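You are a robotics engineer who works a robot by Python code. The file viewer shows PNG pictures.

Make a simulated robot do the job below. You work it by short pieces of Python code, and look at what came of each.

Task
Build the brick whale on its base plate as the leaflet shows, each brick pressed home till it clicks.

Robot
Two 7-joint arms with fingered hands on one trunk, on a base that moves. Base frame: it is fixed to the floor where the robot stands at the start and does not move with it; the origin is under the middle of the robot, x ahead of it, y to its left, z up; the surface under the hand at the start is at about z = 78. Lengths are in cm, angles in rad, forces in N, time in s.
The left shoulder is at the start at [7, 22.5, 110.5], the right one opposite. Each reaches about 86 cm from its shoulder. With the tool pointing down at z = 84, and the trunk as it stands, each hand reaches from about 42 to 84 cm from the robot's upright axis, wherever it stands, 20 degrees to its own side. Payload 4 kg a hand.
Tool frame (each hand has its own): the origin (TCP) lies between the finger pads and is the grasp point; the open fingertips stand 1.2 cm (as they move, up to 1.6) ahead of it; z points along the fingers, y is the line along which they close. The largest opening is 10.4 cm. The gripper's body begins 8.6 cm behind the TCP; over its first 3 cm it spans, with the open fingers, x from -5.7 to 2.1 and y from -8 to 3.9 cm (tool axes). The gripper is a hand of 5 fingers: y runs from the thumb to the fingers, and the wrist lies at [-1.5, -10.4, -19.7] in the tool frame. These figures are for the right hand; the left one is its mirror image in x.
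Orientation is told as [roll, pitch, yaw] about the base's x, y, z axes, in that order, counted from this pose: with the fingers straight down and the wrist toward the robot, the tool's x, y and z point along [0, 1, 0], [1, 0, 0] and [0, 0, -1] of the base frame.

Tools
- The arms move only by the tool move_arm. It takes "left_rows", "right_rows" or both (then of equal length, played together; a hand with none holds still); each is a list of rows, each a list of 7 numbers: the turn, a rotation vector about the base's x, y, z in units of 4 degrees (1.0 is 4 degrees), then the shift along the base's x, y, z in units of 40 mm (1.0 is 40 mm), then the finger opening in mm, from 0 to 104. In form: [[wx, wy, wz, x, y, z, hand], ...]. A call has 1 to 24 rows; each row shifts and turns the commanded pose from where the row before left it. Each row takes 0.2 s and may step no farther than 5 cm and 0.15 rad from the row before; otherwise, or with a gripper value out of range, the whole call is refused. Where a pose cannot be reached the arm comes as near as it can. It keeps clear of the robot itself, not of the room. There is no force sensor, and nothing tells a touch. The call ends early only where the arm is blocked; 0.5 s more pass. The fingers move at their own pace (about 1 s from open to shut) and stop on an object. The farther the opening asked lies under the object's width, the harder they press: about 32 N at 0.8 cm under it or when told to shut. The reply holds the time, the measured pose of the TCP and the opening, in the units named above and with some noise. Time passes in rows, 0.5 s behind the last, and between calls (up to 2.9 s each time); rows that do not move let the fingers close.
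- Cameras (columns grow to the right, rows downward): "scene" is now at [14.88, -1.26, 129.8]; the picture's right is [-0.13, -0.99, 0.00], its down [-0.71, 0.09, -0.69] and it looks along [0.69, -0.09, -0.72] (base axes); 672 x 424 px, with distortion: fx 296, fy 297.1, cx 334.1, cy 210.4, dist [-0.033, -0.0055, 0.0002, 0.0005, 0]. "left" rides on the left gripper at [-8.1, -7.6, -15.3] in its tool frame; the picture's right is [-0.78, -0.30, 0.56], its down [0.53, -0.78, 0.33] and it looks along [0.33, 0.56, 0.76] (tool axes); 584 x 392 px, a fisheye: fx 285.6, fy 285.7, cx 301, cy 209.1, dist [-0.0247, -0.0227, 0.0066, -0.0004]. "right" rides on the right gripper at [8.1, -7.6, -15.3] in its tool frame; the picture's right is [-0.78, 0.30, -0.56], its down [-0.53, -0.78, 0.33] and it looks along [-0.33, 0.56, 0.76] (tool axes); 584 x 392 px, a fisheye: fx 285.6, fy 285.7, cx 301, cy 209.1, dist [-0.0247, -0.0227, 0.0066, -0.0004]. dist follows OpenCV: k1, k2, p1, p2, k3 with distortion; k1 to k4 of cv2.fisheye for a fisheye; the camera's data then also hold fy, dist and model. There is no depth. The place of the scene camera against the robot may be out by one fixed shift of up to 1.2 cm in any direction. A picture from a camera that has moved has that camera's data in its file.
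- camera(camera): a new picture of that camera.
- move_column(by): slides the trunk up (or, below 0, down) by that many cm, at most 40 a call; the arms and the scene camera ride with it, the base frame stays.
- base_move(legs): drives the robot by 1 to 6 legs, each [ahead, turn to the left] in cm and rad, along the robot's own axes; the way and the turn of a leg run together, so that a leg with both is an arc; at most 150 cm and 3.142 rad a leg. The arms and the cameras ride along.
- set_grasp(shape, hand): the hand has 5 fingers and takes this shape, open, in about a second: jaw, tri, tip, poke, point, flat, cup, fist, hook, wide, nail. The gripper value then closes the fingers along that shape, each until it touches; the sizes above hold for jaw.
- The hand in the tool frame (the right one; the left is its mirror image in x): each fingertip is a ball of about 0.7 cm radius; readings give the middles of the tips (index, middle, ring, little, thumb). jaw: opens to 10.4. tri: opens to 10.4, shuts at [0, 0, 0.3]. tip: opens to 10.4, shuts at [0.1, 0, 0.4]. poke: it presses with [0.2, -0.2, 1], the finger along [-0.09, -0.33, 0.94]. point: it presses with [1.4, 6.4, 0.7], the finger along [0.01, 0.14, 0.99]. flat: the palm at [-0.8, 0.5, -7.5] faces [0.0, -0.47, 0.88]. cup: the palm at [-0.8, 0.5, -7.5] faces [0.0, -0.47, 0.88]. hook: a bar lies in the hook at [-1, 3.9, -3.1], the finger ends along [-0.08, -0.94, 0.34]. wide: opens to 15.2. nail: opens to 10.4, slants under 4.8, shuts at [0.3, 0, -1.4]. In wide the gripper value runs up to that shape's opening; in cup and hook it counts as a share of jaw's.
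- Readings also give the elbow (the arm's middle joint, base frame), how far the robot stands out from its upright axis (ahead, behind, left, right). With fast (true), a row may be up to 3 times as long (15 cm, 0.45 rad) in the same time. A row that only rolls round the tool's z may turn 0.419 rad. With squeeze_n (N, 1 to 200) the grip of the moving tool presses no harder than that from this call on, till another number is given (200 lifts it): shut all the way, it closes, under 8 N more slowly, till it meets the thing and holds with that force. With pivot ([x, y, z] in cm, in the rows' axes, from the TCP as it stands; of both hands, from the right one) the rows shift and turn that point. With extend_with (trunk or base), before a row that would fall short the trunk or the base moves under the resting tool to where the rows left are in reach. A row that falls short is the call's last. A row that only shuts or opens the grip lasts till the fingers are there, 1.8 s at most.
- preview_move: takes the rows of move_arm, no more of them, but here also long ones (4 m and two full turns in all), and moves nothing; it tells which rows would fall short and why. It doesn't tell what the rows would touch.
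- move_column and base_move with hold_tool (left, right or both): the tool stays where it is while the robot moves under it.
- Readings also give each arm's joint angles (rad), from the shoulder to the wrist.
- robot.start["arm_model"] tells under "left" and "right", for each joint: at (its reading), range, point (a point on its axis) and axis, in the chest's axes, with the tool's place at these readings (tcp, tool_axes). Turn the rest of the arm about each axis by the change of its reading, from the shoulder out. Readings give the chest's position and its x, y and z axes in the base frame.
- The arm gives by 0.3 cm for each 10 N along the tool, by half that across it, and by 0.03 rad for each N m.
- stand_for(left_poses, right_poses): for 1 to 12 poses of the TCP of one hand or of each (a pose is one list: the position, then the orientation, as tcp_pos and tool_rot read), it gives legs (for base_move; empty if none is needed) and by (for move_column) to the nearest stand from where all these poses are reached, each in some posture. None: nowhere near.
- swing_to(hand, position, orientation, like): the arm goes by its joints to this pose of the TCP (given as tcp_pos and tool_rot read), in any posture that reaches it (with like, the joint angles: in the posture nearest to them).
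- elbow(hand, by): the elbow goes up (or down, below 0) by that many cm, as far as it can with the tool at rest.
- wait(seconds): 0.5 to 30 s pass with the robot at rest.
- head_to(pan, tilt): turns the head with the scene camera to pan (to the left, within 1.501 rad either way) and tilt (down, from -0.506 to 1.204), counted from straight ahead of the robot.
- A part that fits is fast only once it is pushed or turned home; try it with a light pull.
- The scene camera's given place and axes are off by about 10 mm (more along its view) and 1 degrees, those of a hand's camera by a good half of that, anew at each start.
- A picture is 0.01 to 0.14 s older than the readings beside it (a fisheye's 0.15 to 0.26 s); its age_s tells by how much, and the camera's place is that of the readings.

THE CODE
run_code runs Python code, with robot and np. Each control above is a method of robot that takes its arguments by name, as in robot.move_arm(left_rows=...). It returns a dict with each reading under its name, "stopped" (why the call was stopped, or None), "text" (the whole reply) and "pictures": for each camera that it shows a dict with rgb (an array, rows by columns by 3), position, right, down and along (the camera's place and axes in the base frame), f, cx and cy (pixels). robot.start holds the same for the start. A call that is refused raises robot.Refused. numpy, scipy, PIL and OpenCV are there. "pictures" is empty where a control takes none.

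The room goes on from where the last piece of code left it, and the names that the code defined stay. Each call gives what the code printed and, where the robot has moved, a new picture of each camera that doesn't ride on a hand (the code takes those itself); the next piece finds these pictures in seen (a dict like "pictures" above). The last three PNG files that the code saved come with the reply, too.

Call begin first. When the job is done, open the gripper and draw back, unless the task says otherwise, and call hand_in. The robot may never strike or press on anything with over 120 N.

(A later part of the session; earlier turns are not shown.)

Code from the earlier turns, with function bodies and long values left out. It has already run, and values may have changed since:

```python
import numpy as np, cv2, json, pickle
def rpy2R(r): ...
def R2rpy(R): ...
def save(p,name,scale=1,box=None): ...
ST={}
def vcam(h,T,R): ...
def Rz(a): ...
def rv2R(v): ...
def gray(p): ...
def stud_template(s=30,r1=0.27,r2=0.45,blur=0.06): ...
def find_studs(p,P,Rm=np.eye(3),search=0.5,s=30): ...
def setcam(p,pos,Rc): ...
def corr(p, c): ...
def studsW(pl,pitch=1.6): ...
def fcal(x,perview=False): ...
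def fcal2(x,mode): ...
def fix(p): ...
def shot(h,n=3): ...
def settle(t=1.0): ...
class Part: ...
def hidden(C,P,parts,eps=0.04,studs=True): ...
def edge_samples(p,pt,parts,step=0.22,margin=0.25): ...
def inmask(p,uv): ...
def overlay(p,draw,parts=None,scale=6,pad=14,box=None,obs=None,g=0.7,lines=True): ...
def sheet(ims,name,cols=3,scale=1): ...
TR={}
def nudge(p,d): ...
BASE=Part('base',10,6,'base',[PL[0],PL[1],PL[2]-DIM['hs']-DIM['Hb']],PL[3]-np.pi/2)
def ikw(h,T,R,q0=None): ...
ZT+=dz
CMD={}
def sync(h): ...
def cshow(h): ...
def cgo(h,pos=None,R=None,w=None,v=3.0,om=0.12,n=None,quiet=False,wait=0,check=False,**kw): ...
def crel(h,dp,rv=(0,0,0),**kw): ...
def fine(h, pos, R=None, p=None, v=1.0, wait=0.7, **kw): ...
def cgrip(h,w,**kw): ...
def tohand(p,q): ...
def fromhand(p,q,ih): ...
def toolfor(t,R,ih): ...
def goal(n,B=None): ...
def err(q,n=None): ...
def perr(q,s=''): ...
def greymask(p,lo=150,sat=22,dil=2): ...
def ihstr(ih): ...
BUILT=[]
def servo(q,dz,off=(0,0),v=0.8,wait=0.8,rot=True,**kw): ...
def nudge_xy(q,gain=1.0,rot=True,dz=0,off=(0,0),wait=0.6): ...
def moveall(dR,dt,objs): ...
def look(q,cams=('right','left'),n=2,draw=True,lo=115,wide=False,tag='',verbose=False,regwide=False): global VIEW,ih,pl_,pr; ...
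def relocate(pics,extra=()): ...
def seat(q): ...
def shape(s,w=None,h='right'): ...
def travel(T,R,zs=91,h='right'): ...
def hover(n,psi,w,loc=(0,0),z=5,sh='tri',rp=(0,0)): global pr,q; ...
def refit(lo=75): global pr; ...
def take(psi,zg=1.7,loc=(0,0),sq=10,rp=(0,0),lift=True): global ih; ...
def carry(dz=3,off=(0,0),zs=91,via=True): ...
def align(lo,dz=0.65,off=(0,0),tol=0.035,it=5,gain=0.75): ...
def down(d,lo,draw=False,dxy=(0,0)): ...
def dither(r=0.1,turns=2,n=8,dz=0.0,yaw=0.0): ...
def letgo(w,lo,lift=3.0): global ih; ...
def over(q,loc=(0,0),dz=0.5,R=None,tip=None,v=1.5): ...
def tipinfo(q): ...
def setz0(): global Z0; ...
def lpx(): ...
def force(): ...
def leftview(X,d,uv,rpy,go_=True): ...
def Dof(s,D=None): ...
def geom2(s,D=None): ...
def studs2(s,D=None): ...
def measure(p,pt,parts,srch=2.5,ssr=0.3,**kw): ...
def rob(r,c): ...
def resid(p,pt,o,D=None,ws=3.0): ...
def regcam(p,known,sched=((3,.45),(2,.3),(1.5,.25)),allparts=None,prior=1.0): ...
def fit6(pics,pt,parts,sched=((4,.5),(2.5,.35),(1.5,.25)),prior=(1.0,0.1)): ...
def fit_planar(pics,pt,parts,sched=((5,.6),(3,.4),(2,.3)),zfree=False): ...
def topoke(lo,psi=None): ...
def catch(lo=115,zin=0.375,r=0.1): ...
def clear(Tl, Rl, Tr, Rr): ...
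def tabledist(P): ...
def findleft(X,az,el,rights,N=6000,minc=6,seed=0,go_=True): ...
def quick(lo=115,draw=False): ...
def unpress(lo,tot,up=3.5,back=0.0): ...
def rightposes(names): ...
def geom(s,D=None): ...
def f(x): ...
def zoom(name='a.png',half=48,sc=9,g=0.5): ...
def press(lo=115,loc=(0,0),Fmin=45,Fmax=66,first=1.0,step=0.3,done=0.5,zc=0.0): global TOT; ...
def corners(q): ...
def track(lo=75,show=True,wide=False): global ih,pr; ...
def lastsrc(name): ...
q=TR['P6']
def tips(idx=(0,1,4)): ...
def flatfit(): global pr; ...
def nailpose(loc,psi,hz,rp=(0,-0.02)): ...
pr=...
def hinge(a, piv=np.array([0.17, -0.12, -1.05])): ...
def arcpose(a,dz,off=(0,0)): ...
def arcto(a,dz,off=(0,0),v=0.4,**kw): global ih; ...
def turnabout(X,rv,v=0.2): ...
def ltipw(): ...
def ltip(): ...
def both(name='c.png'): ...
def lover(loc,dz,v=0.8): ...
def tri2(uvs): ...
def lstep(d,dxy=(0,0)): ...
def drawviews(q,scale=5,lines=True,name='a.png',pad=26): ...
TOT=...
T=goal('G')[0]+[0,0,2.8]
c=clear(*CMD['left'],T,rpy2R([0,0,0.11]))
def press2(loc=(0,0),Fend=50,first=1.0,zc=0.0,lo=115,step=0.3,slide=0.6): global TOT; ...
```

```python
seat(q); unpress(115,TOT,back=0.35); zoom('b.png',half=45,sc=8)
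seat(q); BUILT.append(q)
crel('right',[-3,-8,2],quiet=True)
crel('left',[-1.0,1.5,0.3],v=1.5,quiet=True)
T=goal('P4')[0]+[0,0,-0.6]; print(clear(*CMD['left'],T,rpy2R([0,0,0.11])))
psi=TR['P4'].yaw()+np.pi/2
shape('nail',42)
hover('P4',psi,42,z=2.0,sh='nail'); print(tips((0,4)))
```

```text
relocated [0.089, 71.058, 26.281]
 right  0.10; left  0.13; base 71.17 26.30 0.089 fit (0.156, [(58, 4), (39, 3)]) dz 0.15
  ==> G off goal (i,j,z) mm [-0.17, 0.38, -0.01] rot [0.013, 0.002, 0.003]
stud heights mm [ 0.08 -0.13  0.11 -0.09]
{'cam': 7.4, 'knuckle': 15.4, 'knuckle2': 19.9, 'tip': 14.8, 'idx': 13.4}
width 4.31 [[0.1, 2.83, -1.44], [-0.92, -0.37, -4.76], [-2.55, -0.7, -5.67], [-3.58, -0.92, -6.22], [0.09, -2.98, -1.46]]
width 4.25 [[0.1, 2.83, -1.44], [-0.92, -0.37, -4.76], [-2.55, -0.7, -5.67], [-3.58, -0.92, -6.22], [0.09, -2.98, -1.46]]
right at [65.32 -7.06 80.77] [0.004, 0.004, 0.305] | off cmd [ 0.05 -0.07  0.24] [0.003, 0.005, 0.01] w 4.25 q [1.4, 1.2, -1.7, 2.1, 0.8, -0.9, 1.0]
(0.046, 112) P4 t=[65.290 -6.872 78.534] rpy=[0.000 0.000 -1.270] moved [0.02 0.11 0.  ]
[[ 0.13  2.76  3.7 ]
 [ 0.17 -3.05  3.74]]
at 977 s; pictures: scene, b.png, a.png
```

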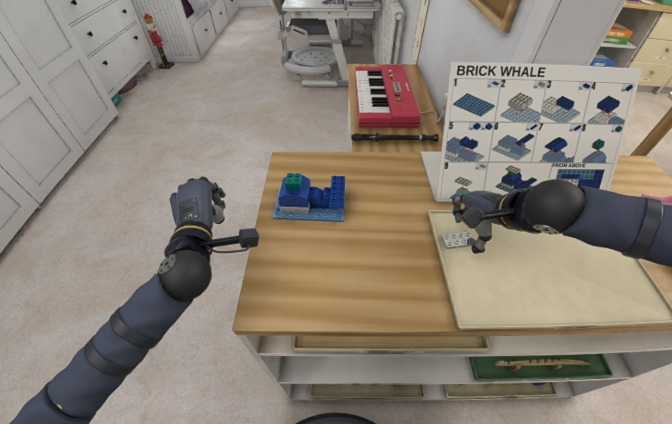

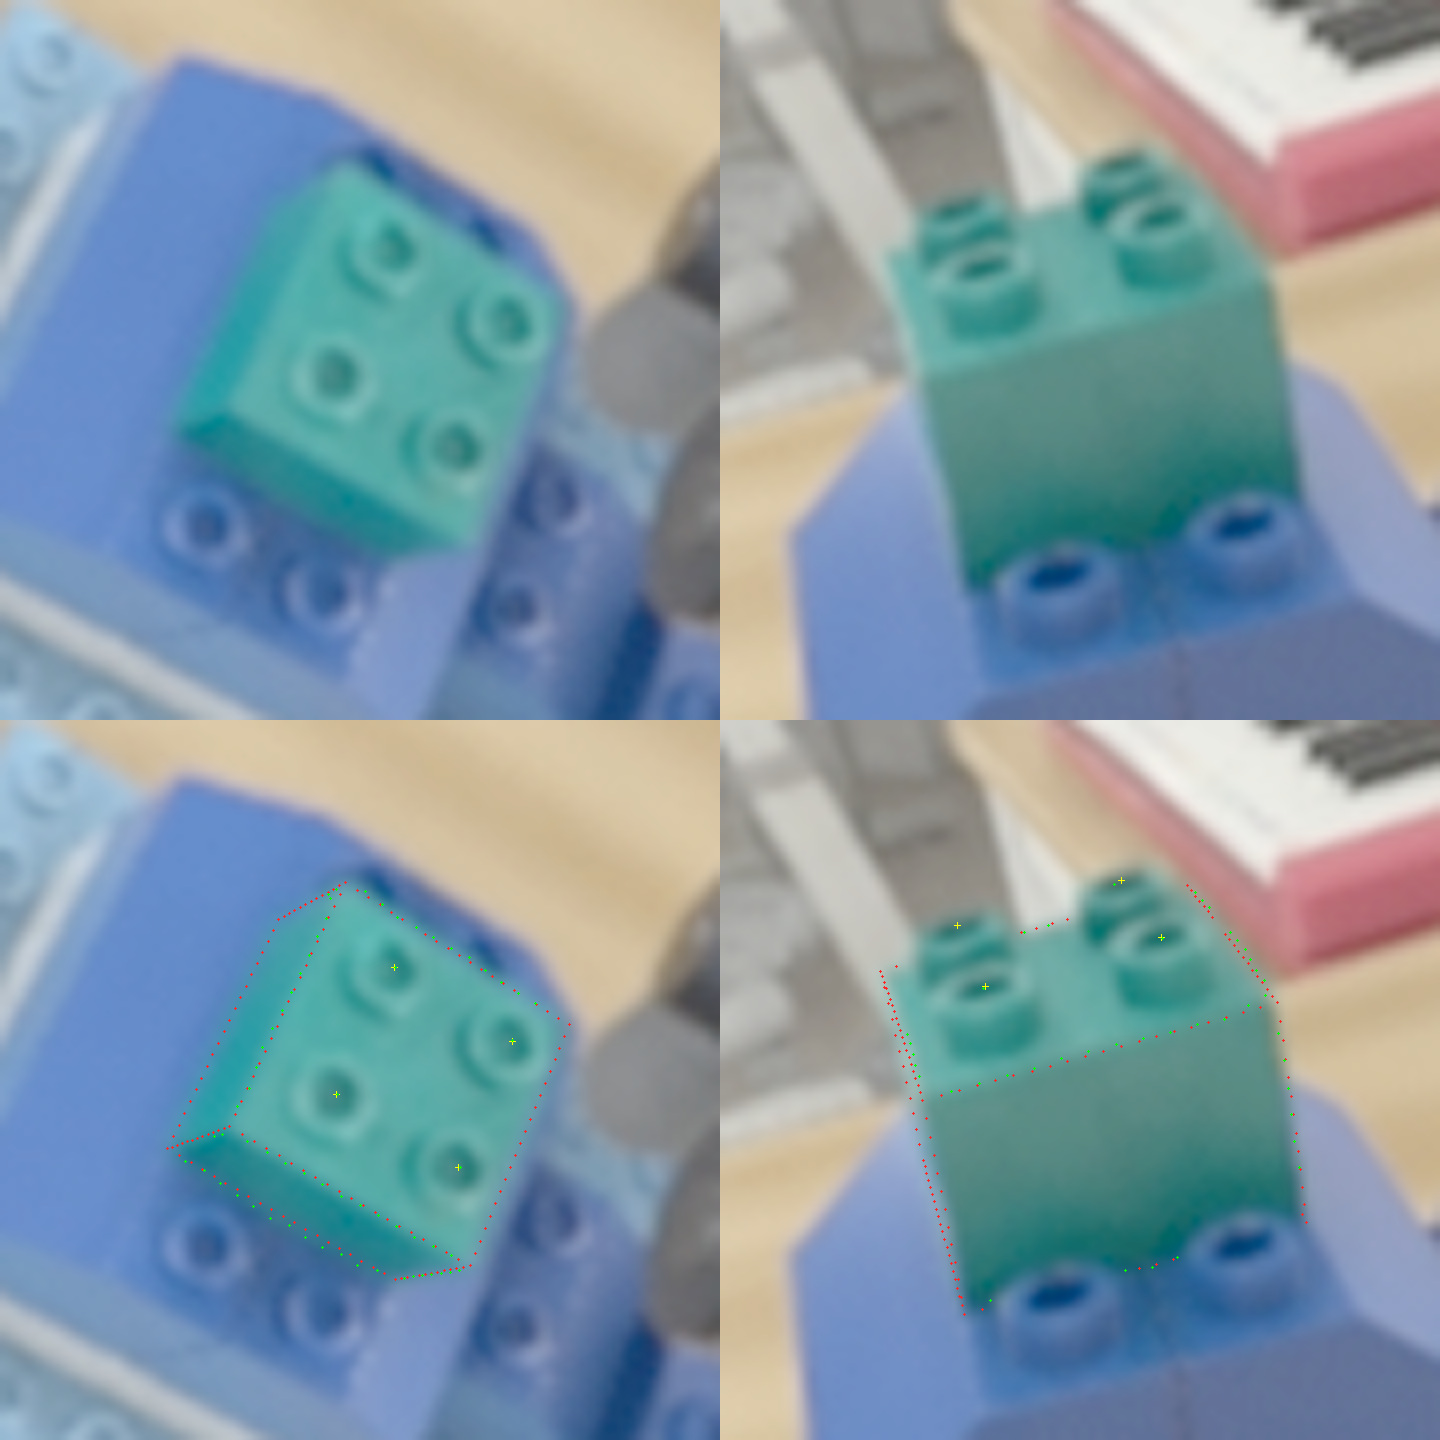

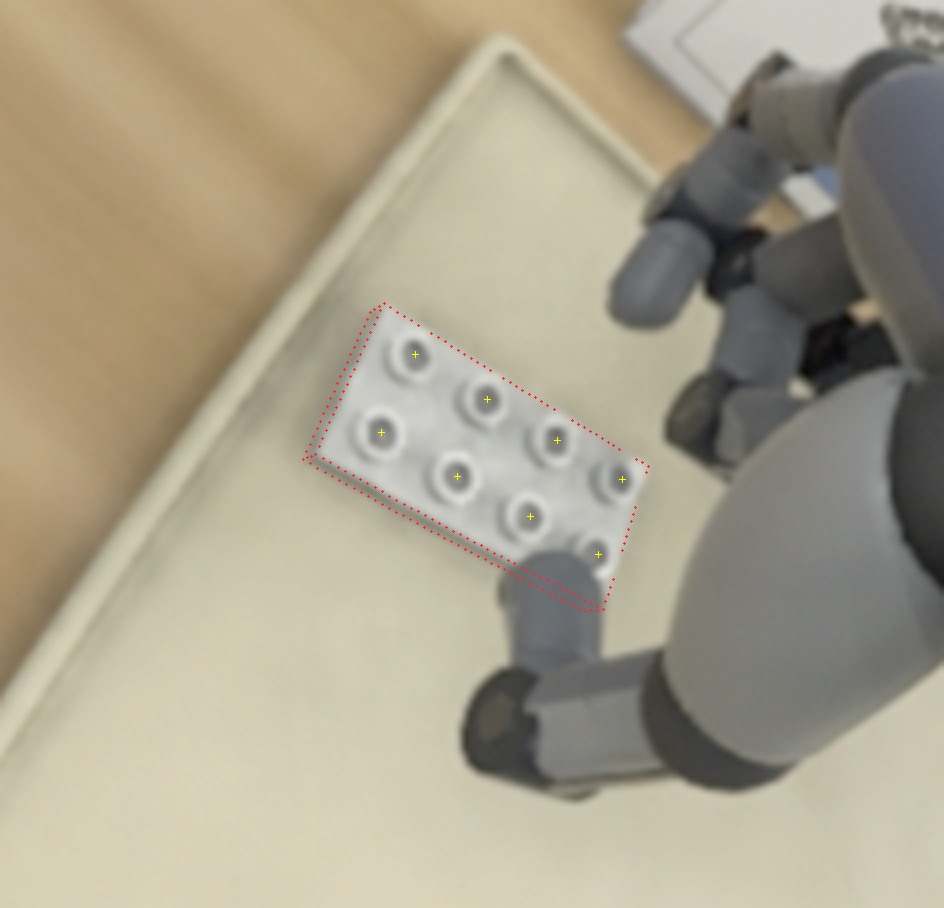

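```python
loc=(-0.05,0); psi=q.yaw()+np.pi/2
T,R=nailpose(loc,psi,2.0,rp=(0,-0.012)); fine('right',T,R,pr,quiet=True,v=0.8); refit(); print(tips((0,4)))
D=[pr['T'][2]-CMD['right'][0][2]]
T,R=nailpose(loc,psi,1.15,rp=(0,-0.012)); fine('right',T,R,pr,quiet=True,v=0.4); refit(); print(tips((0,4)))
D.append(pr['T'][2]-CMD['right'][0][2])
for k in range(9):
    crel('right',[0,0,-0.12],v=0.2,wait=0.5,quiet=True); pr=shot('right',3)
    Z0=np.median(D[:4]); D.append(pr['T'][2]-CMD['right'][0][2])
    print(round(pr['T'][2]-ZT,2),'dz %.2f F %.1f'%(D[-1],force()),tips((0,4))[:,2])
    if force()>7.5 and k>=3: break
refit(); print(tips((0,4)))
crel('right',[0,0,0.15],v=0.3,wait=0.5,quiet=True)
cgrip('right',0,squeeze_n=5); settle(0.8); ih=None; track(wide=True); print(tips((0,4)),force(),ST['right_width'])
crel('right',[0,0,1.6],v=0.6,wait=0.5,quiet=True); track(wide=True); print(tips((0,4)))
settle(1.0); track(); print(tips((0,4)))
save(overlay(pr,[q],scale=6,pad=40),'a.png')
```

```text
(0.109, 108) P4 t=[65.288 -6.970 78.534] rpy=[0.000 0.000 -1.276] moved [-0.  -0.1  0. ]
[[ 0.02  2.8   2.01]
 [ 0.03 -3.01  1.96]]
(0.247, 109) P4 t=[65.316 -6.838 78.534] rpy=[0.000 0.000 -1.269] moved [0.03 0.13 0.  ]
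[[ 0.04  2.76  1.08]
 [ 0.06 -3.05  1.03]]
-0.45 dz 0.22 F 0.6 [1.03 0.97]
-0.61 dz 0.18 F -1.4 [0.86 0.81]
-0.71 dz 0.20 F -0.1 [0.76 0.71]
-0.82 dz 0.21 F 0.5 [0.66 0.61]
-0.8 dz 0.35 F 5.0 [0.67 0.62]
-0.8 dz 0.47 F 8.9 [0.68 0.62]
(0.106, 105) P4 t=[65.186 -6.929 78.534] rpy=[0.000 0.000 -1.275] moved [-0.13 -0.09  0.  ]
[[ 0.04  2.74  0.68]
 [ 0.1  -3.07  0.62]]
width 3.25 [[0.2, 2.06, -1.4], [-0.92, -0.37, -4.76], [-2.55, -0.7, -5.67], [-3.58, -0.92, -6.22], [0.19, -2.38, -1.51]]
(0.101, [(64, 5)]) in hand [0.2, -0.08, -0.824] [-0.003, 0.005, -1.561] w 2.75 [[0.25, 2.0, -1.35], [-0.83, -0.43, -5.21], [0.11, -2.37, -1.5]] P4 t=[65.015 -6.958 78.535] rpy=[0.010 0.005 -1.257]
[[-0.03  2.08  0.53]
 [ 0.06 -2.29  0.67]] 3.3019813426219478 2.75
(0.094, [(73, 6)]) in hand [0.273, -0.125, -0.818] [-0.023, -0.054, -1.543] w 2.66 [[0.25, 2.0, -1.35], [-0.9, -0.34, -5.71], [0.14, -2.19, -1.51]] P4 t=[64.979 -6.842 80.074] rpy=[-0.011 -0.054 -1.240]
[[ 0.11  2.11  0.58]
 [ 0.11 -2.08  0.64]]
(0.09, [(72, 6)]) in hand [0.253, -0.11, -0.789] [-0.019, -0.06, -1.546] w 2.66 [[0.25, 2.0, -1.35], [-0.9, -0.34, -5.71], [0.14, -2.19, -1.51]] P4 t=[64.994 -6.851 80.025] rpy=[-0.007 -0.060 -1.243]
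[[ 0.09  2.1   0.6 ]
 [ 0.11 -2.1   0.68]]
at 991 s; pictures: scene, a.png
```

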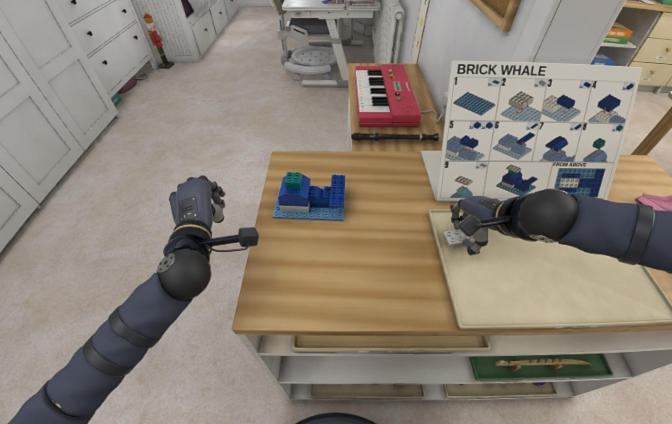

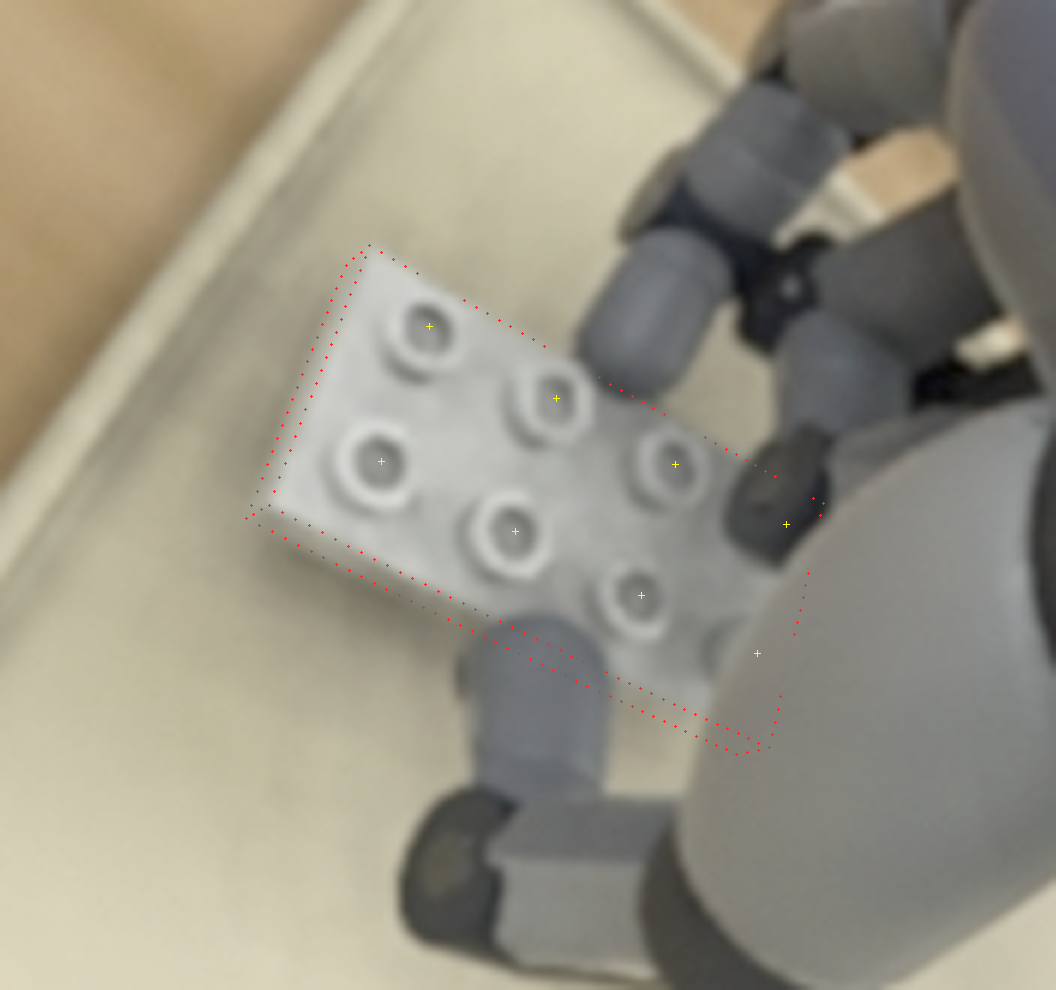

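```python
c=CMD['right'][0]
cgo('right',[c[0],c[1],90],v=1.2,wait=0.5,quiet=True); track()
t,R=goal('P4'); T,Rt=toolfor(t+[0,0,2.5],R,ih); print(T,R2rpy(Rt),clear(*CMD['left'],T-[0,0,2.3],Rt))
TR.pop('P4',None)
cgo('right',[T[0],T[1],90],Rt,v=2.0,om=0.07,check=True,wait=0.5,quiet=True)
cgo('right',T,Rt,v=1.0,wait=0.7)
relocate([shot('right',1),shot('left',1)]); look(q,lo=75,regwide=True,wide=True); print(tips((0,4)))
```

```text
(0.063, [(74, 6)]) in hand [0.242, -0.104, -0.773] [-0.02, -0.095, -1.546] w 2.66 [[0.25, 2.0, -1.35], [-0.9, -0.34, -5.71], [0.14, -2.19, -1.51]] P4 t=[64.981 -6.892 91.058] rpy=[-0.008 -0.094 -1.244]
[71.01 29.33 88.13] [ 0.1  -0.02  0.06] {'cam': 8.8, 'knuckle': 16.2, 'knuckle2': 20.7, 'tip': 15.2, 'idx': 14.5}
right at [70.96 29.29 88.38] [0.103, -0.02, 0.072] | off cmd [-0.05 -0.04  0.25] [0.008, -0.001, 0.008] w 2.59 q [1.5, 0.1, -1.6, 1.3, 0.9, -1.3, 1.5]
 right  0.09; left  0.15; base 71.13 26.27 0.089 fit (0.162, [(73, 6), (40, 0)]) in hand [0.371, -0.323, -0.947] [-0.032, -0.13, -1.532] w 2.59 dz 0.19
  ==> P4 off goal (i,j,z) mm [-0.04, -2.51, 28.76] rot [-0.011, -0.029, 0.021]
[[ 0.17  2.34  0.36]
 [ 0.2  -1.92  0.48]]
at 1000 s; pictures: scene, a.png
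```

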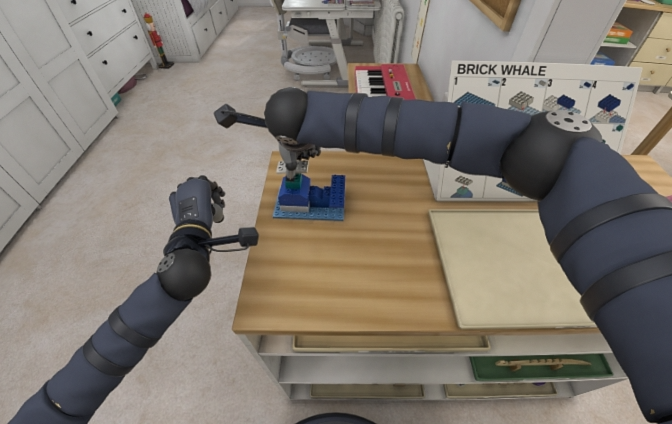

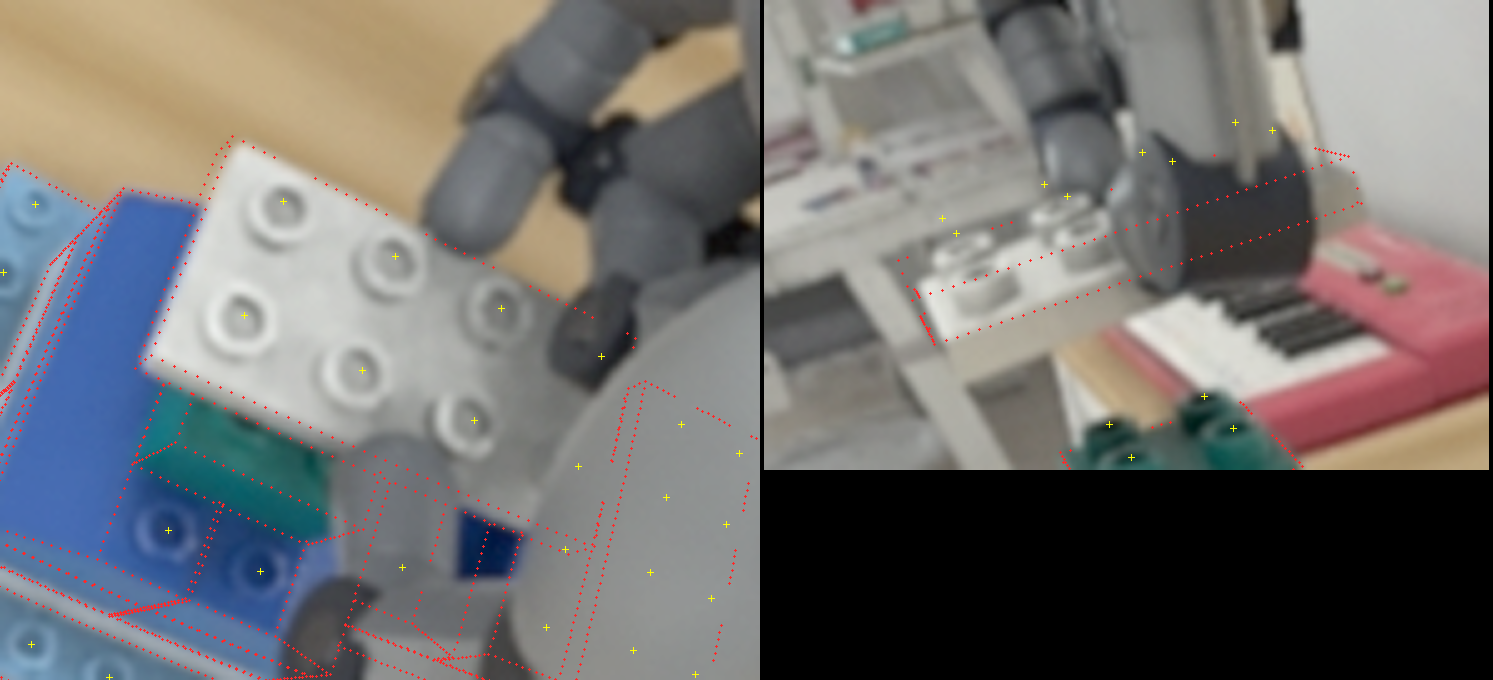

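```python
q0=q.copy(); ray=(q.t-pr['position']); ray/=np.linalg.norm(ray); best=[]
for s in (0.3,0.5,0.7,0.9):
    q.t=q0.t+s*ray; q.R=q0.R.copy(); m=fit6(VIEW,q,[BASE]+BUILT+[q],sched=((3,.4),(2.5,.35),(1.5,.25))); print(s,m,ihstr(tohand(pr,q))); best.append(q.copy())
q.t,q.R=best[2].t,best[2].R; ih=tohand(pr,q); look(q,lo=75); print(tips((0,4)))
```

```text
0.3 (0.126, [(80, 6), (60, 0)]) in hand [0.176, -0.14, -0.656] [0.0, -0.166, -1.54]
0.5 (0.147, [(81, 6), (63, 0)]) in hand [0.174, -0.134, -0.653] [0.005, -0.167, -1.54]
0.7 (0.138, [(82, 6), (65, 0)]) in hand [0.117, -0.078, -0.59] [0.021, -0.187, -1.544]
0.9 (0.136, [(82, 6), (66, 0)]) in hand [0.114, -0.077, -0.587] [0.02, -0.187, -1.545]
 right  0.09; left  0.15; base 71.13 26.27 0.089 fit (0.138, [(78, 6), (68, 0)]) in hand [0.116, -0.077, -0.59] [0.022, -0.187, -1.544] w 2.59 dz 0.19
  ==> P4 off goal (i,j,z) mm [2.17, -0.01, 24.99] rot [0.041, -0.086, 0.01]
[[-0.03  2.13  0.63]
 [ 0.06 -2.12  0.97]]
at 1000 s; pictures: a.png
```

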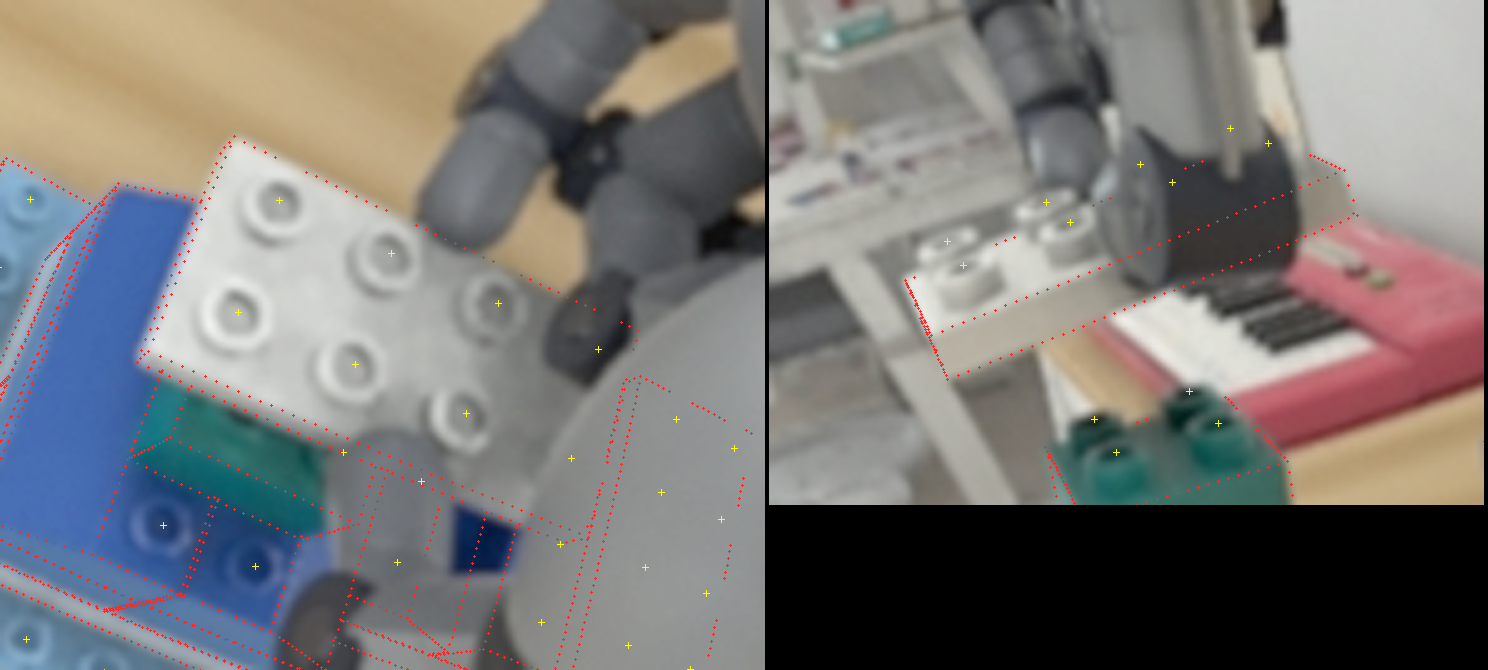

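```python
servo(q,1.3,v=0.5); look(q,lo=75,draw=False); print(tips((0,4)))
servo(q,0.75,v=0.4); look(q,lo=75); print(tips((0,4)))
```

```text
right  0.09; left  0.13; base 71.14 26.25 0.088 fit (0.123, [(82, 6), (69, 0)]) in hand [0.111, -0.079, -0.576] [0.019, -0.191, -1.546] w 2.59 dz 0.24
  ==> P4 off goal (i,j,z) mm [0.93, 0.16, 13.3] rot [-0.002, -0.011, 0.003]
[[-0.04  2.13  0.65]
 [ 0.07 -2.12  0.98]]
 right  0.08; left  0.13; base 71.15 26.26 0.088 fit (0.148, [(69, 6), (69, 0)]) in hand [0.117, -0.083, -0.578] [0.017, -0.191, -1.546] w 2.59 dz 0.14
  ==> P4 off goal (i,j,z) mm [0.49, -0.62, 6.56] rot [-0.007, 0.003, -0.004]
[[-0.03  2.13  0.65]
 [ 0.07 -2.12  0.97]]
at 1004 s; pictures: scene, a.png
```

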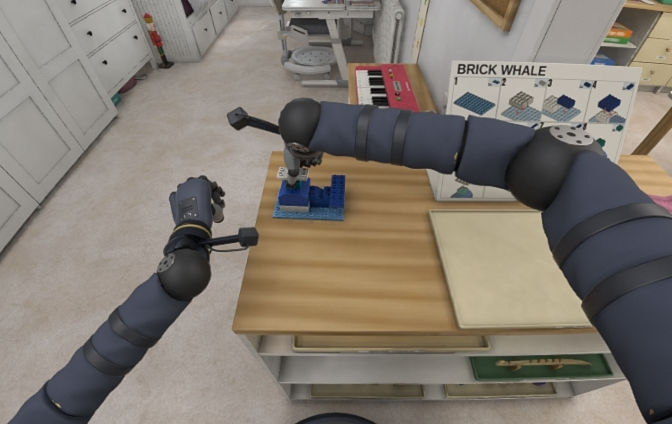

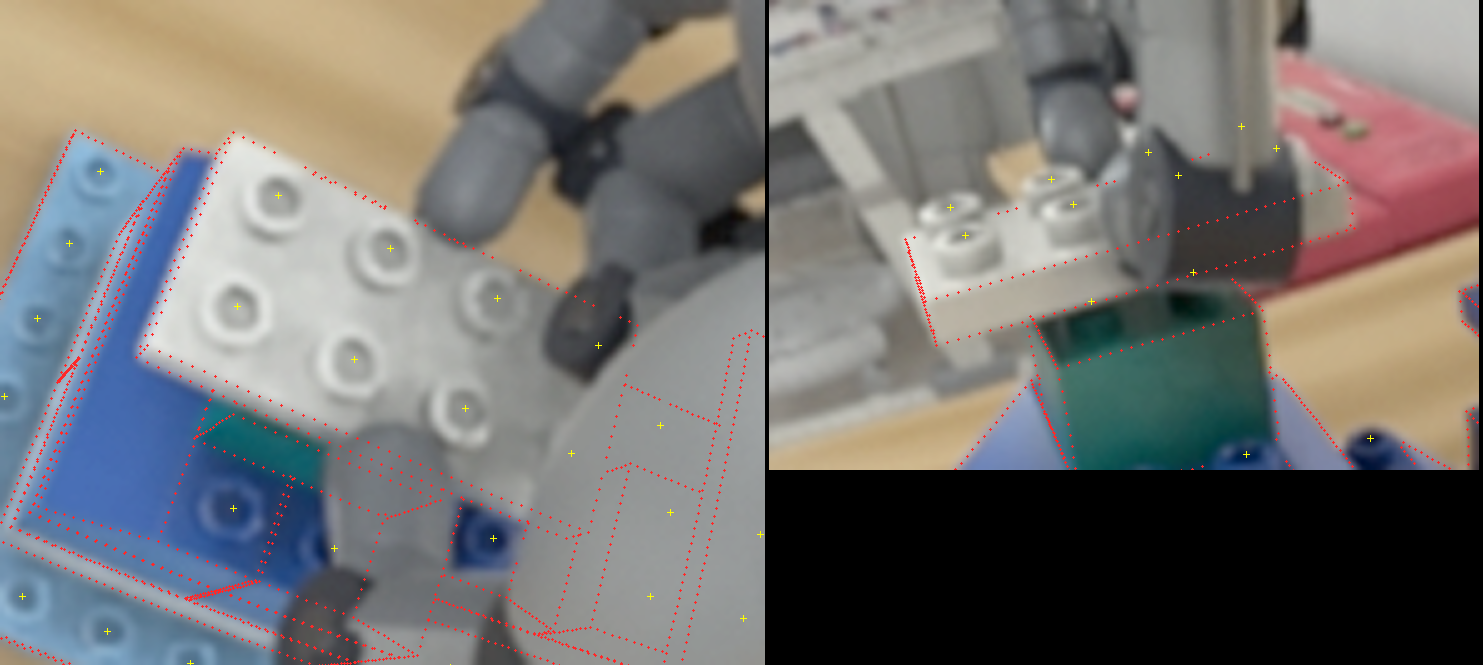

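```python
print(align(75,0.6,tol=0.045,it=3))
catch(75); print(corners(q).round(1), tips((0,4)))
```

```text
right  0.09; left  0.13; base 71.18 26.27 0.088 fit (0.158, [(86, 6), (69, 0)]) in hand [0.122, -0.083, -0.575] [0.02, -0.187, -1.546] w 2.59 dz 0.14
  ==> P4 off goal (i,j,z) mm [0.21, 0.58, 6.53] rot [-0.005, 0.007, -0.002]
 right  0.10; left  0.14; base 71.13 26.26 0.087 fit (0.138, [(66, 6), (70, 0)]) in hand [0.102, -0.075, -0.551] [0.016, -0.192, -1.547] w 2.59 dz 0.12
  ==> P4 off goal (i,j,z) mm [-0.01, -0.25, 6.06] rot [-0.008, 0.003, -0.003]
True
 right  0.09; left  0.13; base 71.12 26.29 0.087 fit (0.13, [(63, 6), (68, 2)]) in hand [0.09, -0.051, -0.545] [0.015, -0.184, -1.541] w 2.59 dz 0.15
  ==> P4 off goal (i,j,z) mm [-0.31, 0.17, 2.95] rot [-0.007, 0.011, 0.004]
force 1.1399993259288976
[3.3 3.2 3.1 3.  2.9 2.8 2.7 2.6] [[-0.05  2.1   0.69]
 [ 0.03 -2.15  1.01]]
at 1008 s; pictures: scene, a.png
```

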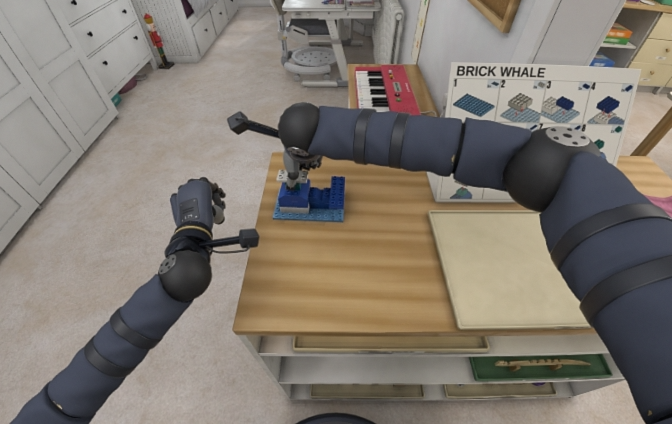

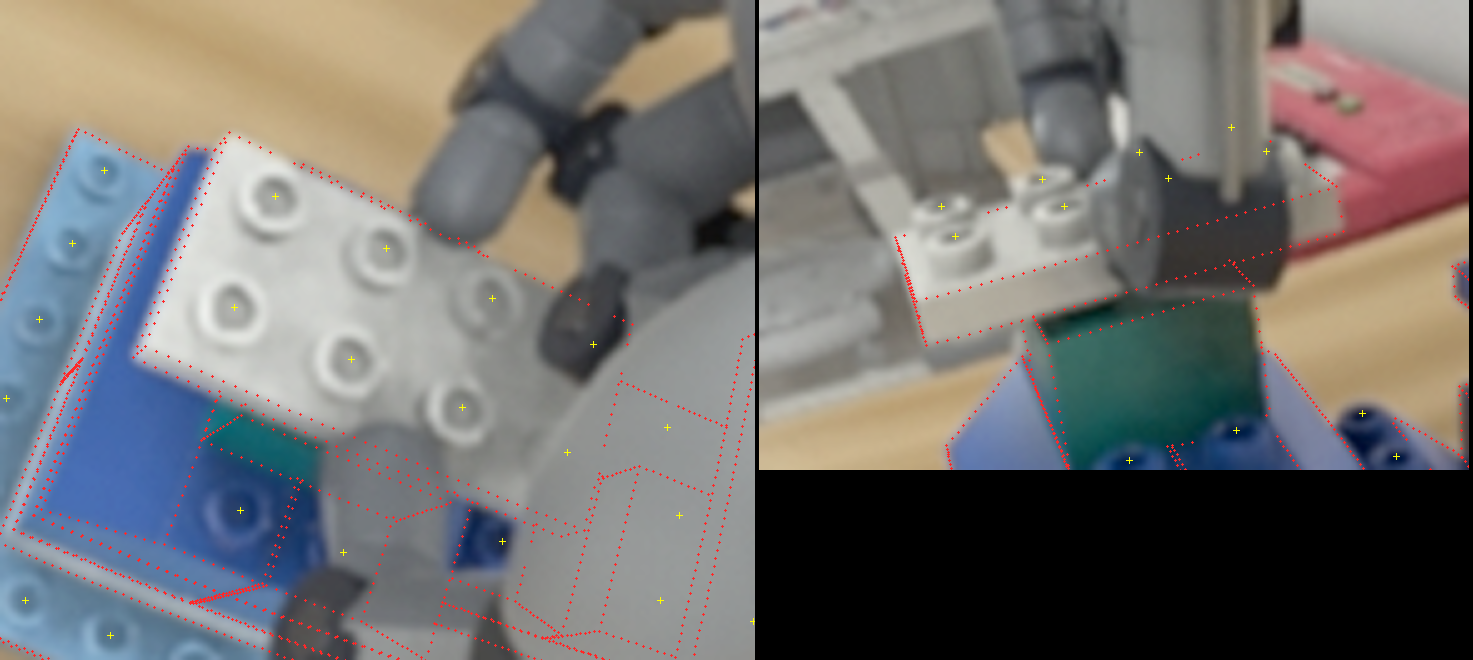

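```python
down(0.12,75); print(corners(q).round(1),force())
letgo(46,75,lift=4.0); topoke(75); print(corners(q).round(1))
assert corners(q).max()<4.2
c=clear(*CMD['left'],goal('P4')[0]+[0,0,1.2],CMD['right'][1]); print(c); assert min(c.values())>5.5
press2(Fend=50,lo=75)
```

```text
right  0.09; left  0.12; base 71.11 26.27 0.087 fit (0.132, [(64, 6), (68, 2)]) in hand [0.113, -0.058, -0.562] [0.013, -0.186, -1.545] w 2.60 dz 0.26
  ==> P4 off goal (i,j,z) mm [-0.29, 0.09, 3.03] rot [-0.009, 0.009, 0.001]
[3.3 3.2 3.2 3.  3.  2.9 2.9 2.7] 4.70216628397111
[[0.15, 2.9, -1.41], [-0.91, -0.32, -4.63], [0.09, -3.1, -1.49]]
width 0.01 [[0.2, 0.04, 0.35], [-0.93, -0.36, -4.71], [-2.56, -0.7, -5.54], [-3.71, -0.96, -6.22], [0.72, -0.37, -4.06]]
 right  0.09; left  0.13; base 71.08 26.28 0.086 fit (0.135, [(34, 7), (96, 5)]) dz 0.26
  ==> P4 off goal (i,j,z) mm [-0.18, 0.05, 3.19] rot [0.011, 0.008, -0.005]
[3.3 3.5 3.2 3.3 3.  3.2 2.9 3.1]
{'cam': 8.3, 'knuckle': 15.9, 'knuckle2': 20.4, 'tip': 14.8, 'idx': 14.1}
 right  0.10; left  0.14; base 71.06 26.29 0.087 fit (0.117, [(44, 4), (97, 6)]) dz 0.18
  ==> P4 off goal (i,j,z) mm [-0.28, 0.16, 3.12] rot [0.013, 0.012, 0.007]
 right  0.10; left  0.13; base 71.13 26.25 0.086 fit (0.083, [(45, 4), (96, 6)]) dz 0.19
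  ==> P4 off goal (i,j,z) mm [-0.35, -0.11, 3.15] rot [0.009, 0.01, -0.001]
   tip in part [ 0.17 -0.01  0.96] tip [0.2, 0.04, 0.35] force ~0 N
 right  0.09; left  0.14; base 71.10 26.29 0.087 fit (0.097, [(42, 4), (89, 0)]) dz 0.58
  ==> P4 off goal (i,j,z) mm [-0.17, -0.27, 1.73] rot [-0.094, -0.031, -0.003]
   tip in part [ 0.2  -0.04  0.52] tip [0.21, -0.03, 0.32] force ~13 N
 right  0.09; left  0.14; base 71.04 26.29 0.087 fit (0.093, [(32, 4), (71, 0)]) dz 0.78
  ==> P4 off goal (i,j,z) mm [-0.69, -0.96, 1.06] rot [-0.028, 0.002, -0.003]
   tip in part [0.27 0.03 0.5 ] tip [0.12, -0.01, 0.3] force ~19 N
 right  0.10; left  0.13; base 71.01 26.28 0.087 fit (0.105, [(34, 4), (76, 1)]) dz 1.09
  ==> P4 off goal (i,j,z) mm [-0.84, -0.9, 1.31] rot [-0.013, 0.012, 0.003]
   tip in part [0.27 0.01 0.49] tip [0.12, -0.01, 0.3] force ~30 N
 right  0.09; left  0.13; base 71.02 26.24 0.086 fit (0.108, [(33, 4), (79, 1)]) dz 1.38
  ==> P4 off goal (i,j,z) mm [-0.8, -0.6, 0.58] rot [-0.017, 0.022, 0.003]
   tip in part [0.25 0.03 0.56] tip [0.12, -0.01, 0.3] force ~40 N
 right  0.10; left  0.13; base 71.04 26.21 0.087 fit (0.102, [(33, 4), (80, 6)]) dz 1.67
  ==> P4 off goal (i,j,z) mm [-0.36, -0.08, -0.21] rot [0.002, -0.0, 0.007]
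   tip in part [0.24 0.01 0.62] tip [0.12, -0.01, 0.3] force ~49 N
[-0.2 -0.2 -0.2 -0.2 -0.2 -0.2 -0.2 -0.2] 2.2
at 1026 s; pictures: scene, a.png, b.png
```

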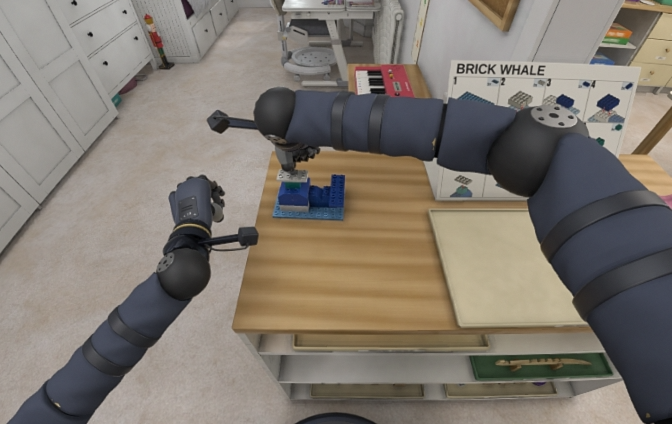

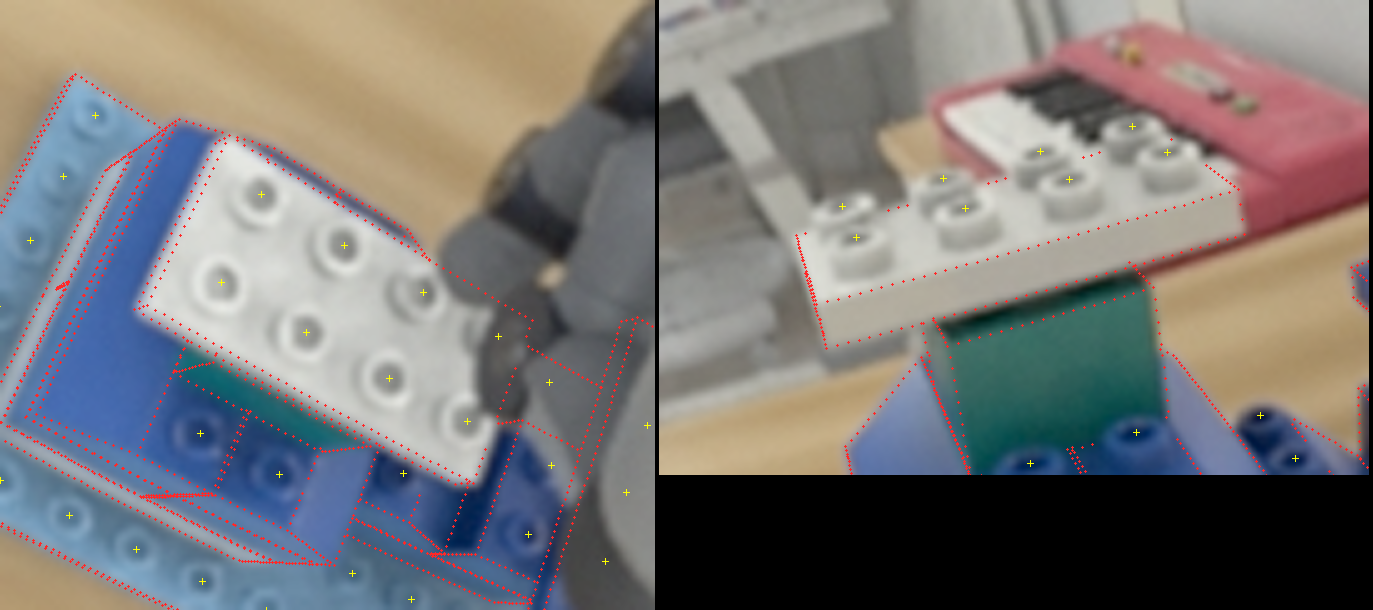

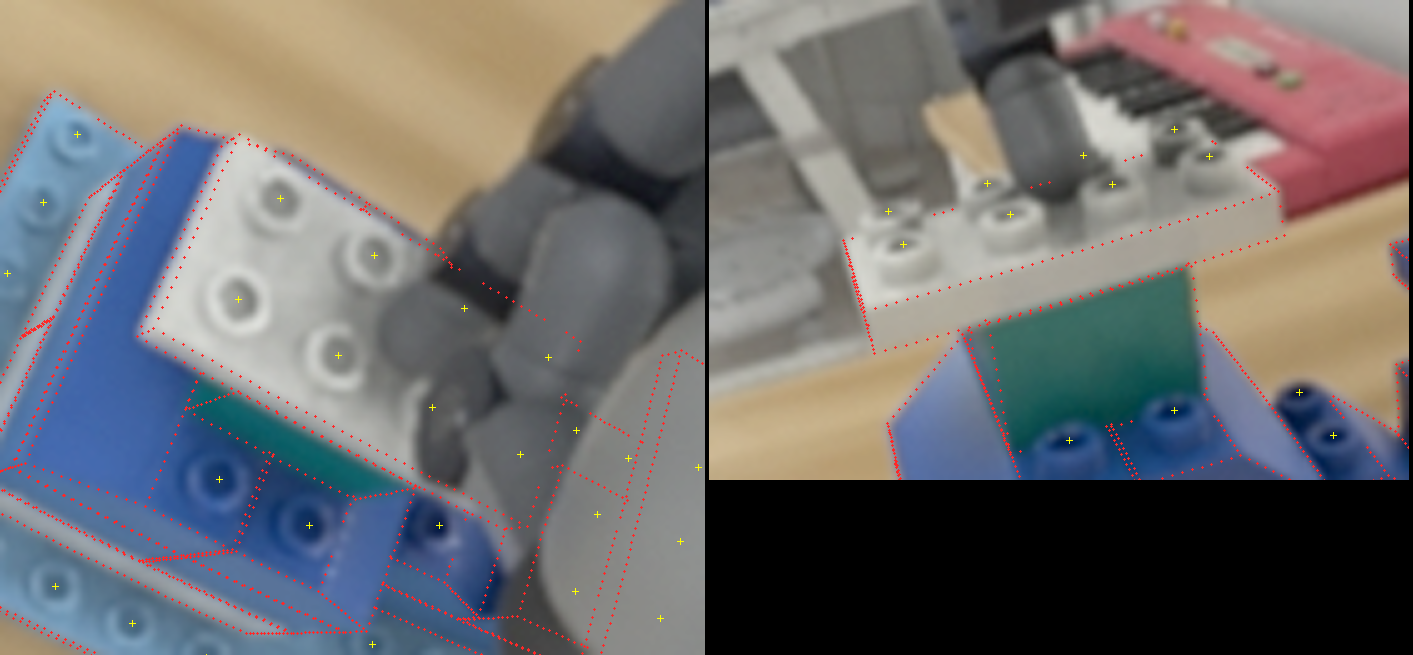

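```python
seat(q); unpress(75,TOT,back=0.45); zoom('a.png',half=52,sc=8)
seat(q); BUILT.append(q)
```

```text
right  0.10; left  0.14; base 71.13 26.23 0.082 fit (0.146, [(55, 7), (81, 7)]) dz 0.32
  ==> P4 off goal (i,j,z) mm [-0.13, 0.18, -0.14] rot [0.006, -0.002, 0.005]
stud heights mm [-0.23 -0.14 -0.2  -0.11 -0.17 -0.08 -0.14 -0.05]
at 1029 s; pictures: scene, a.png
```

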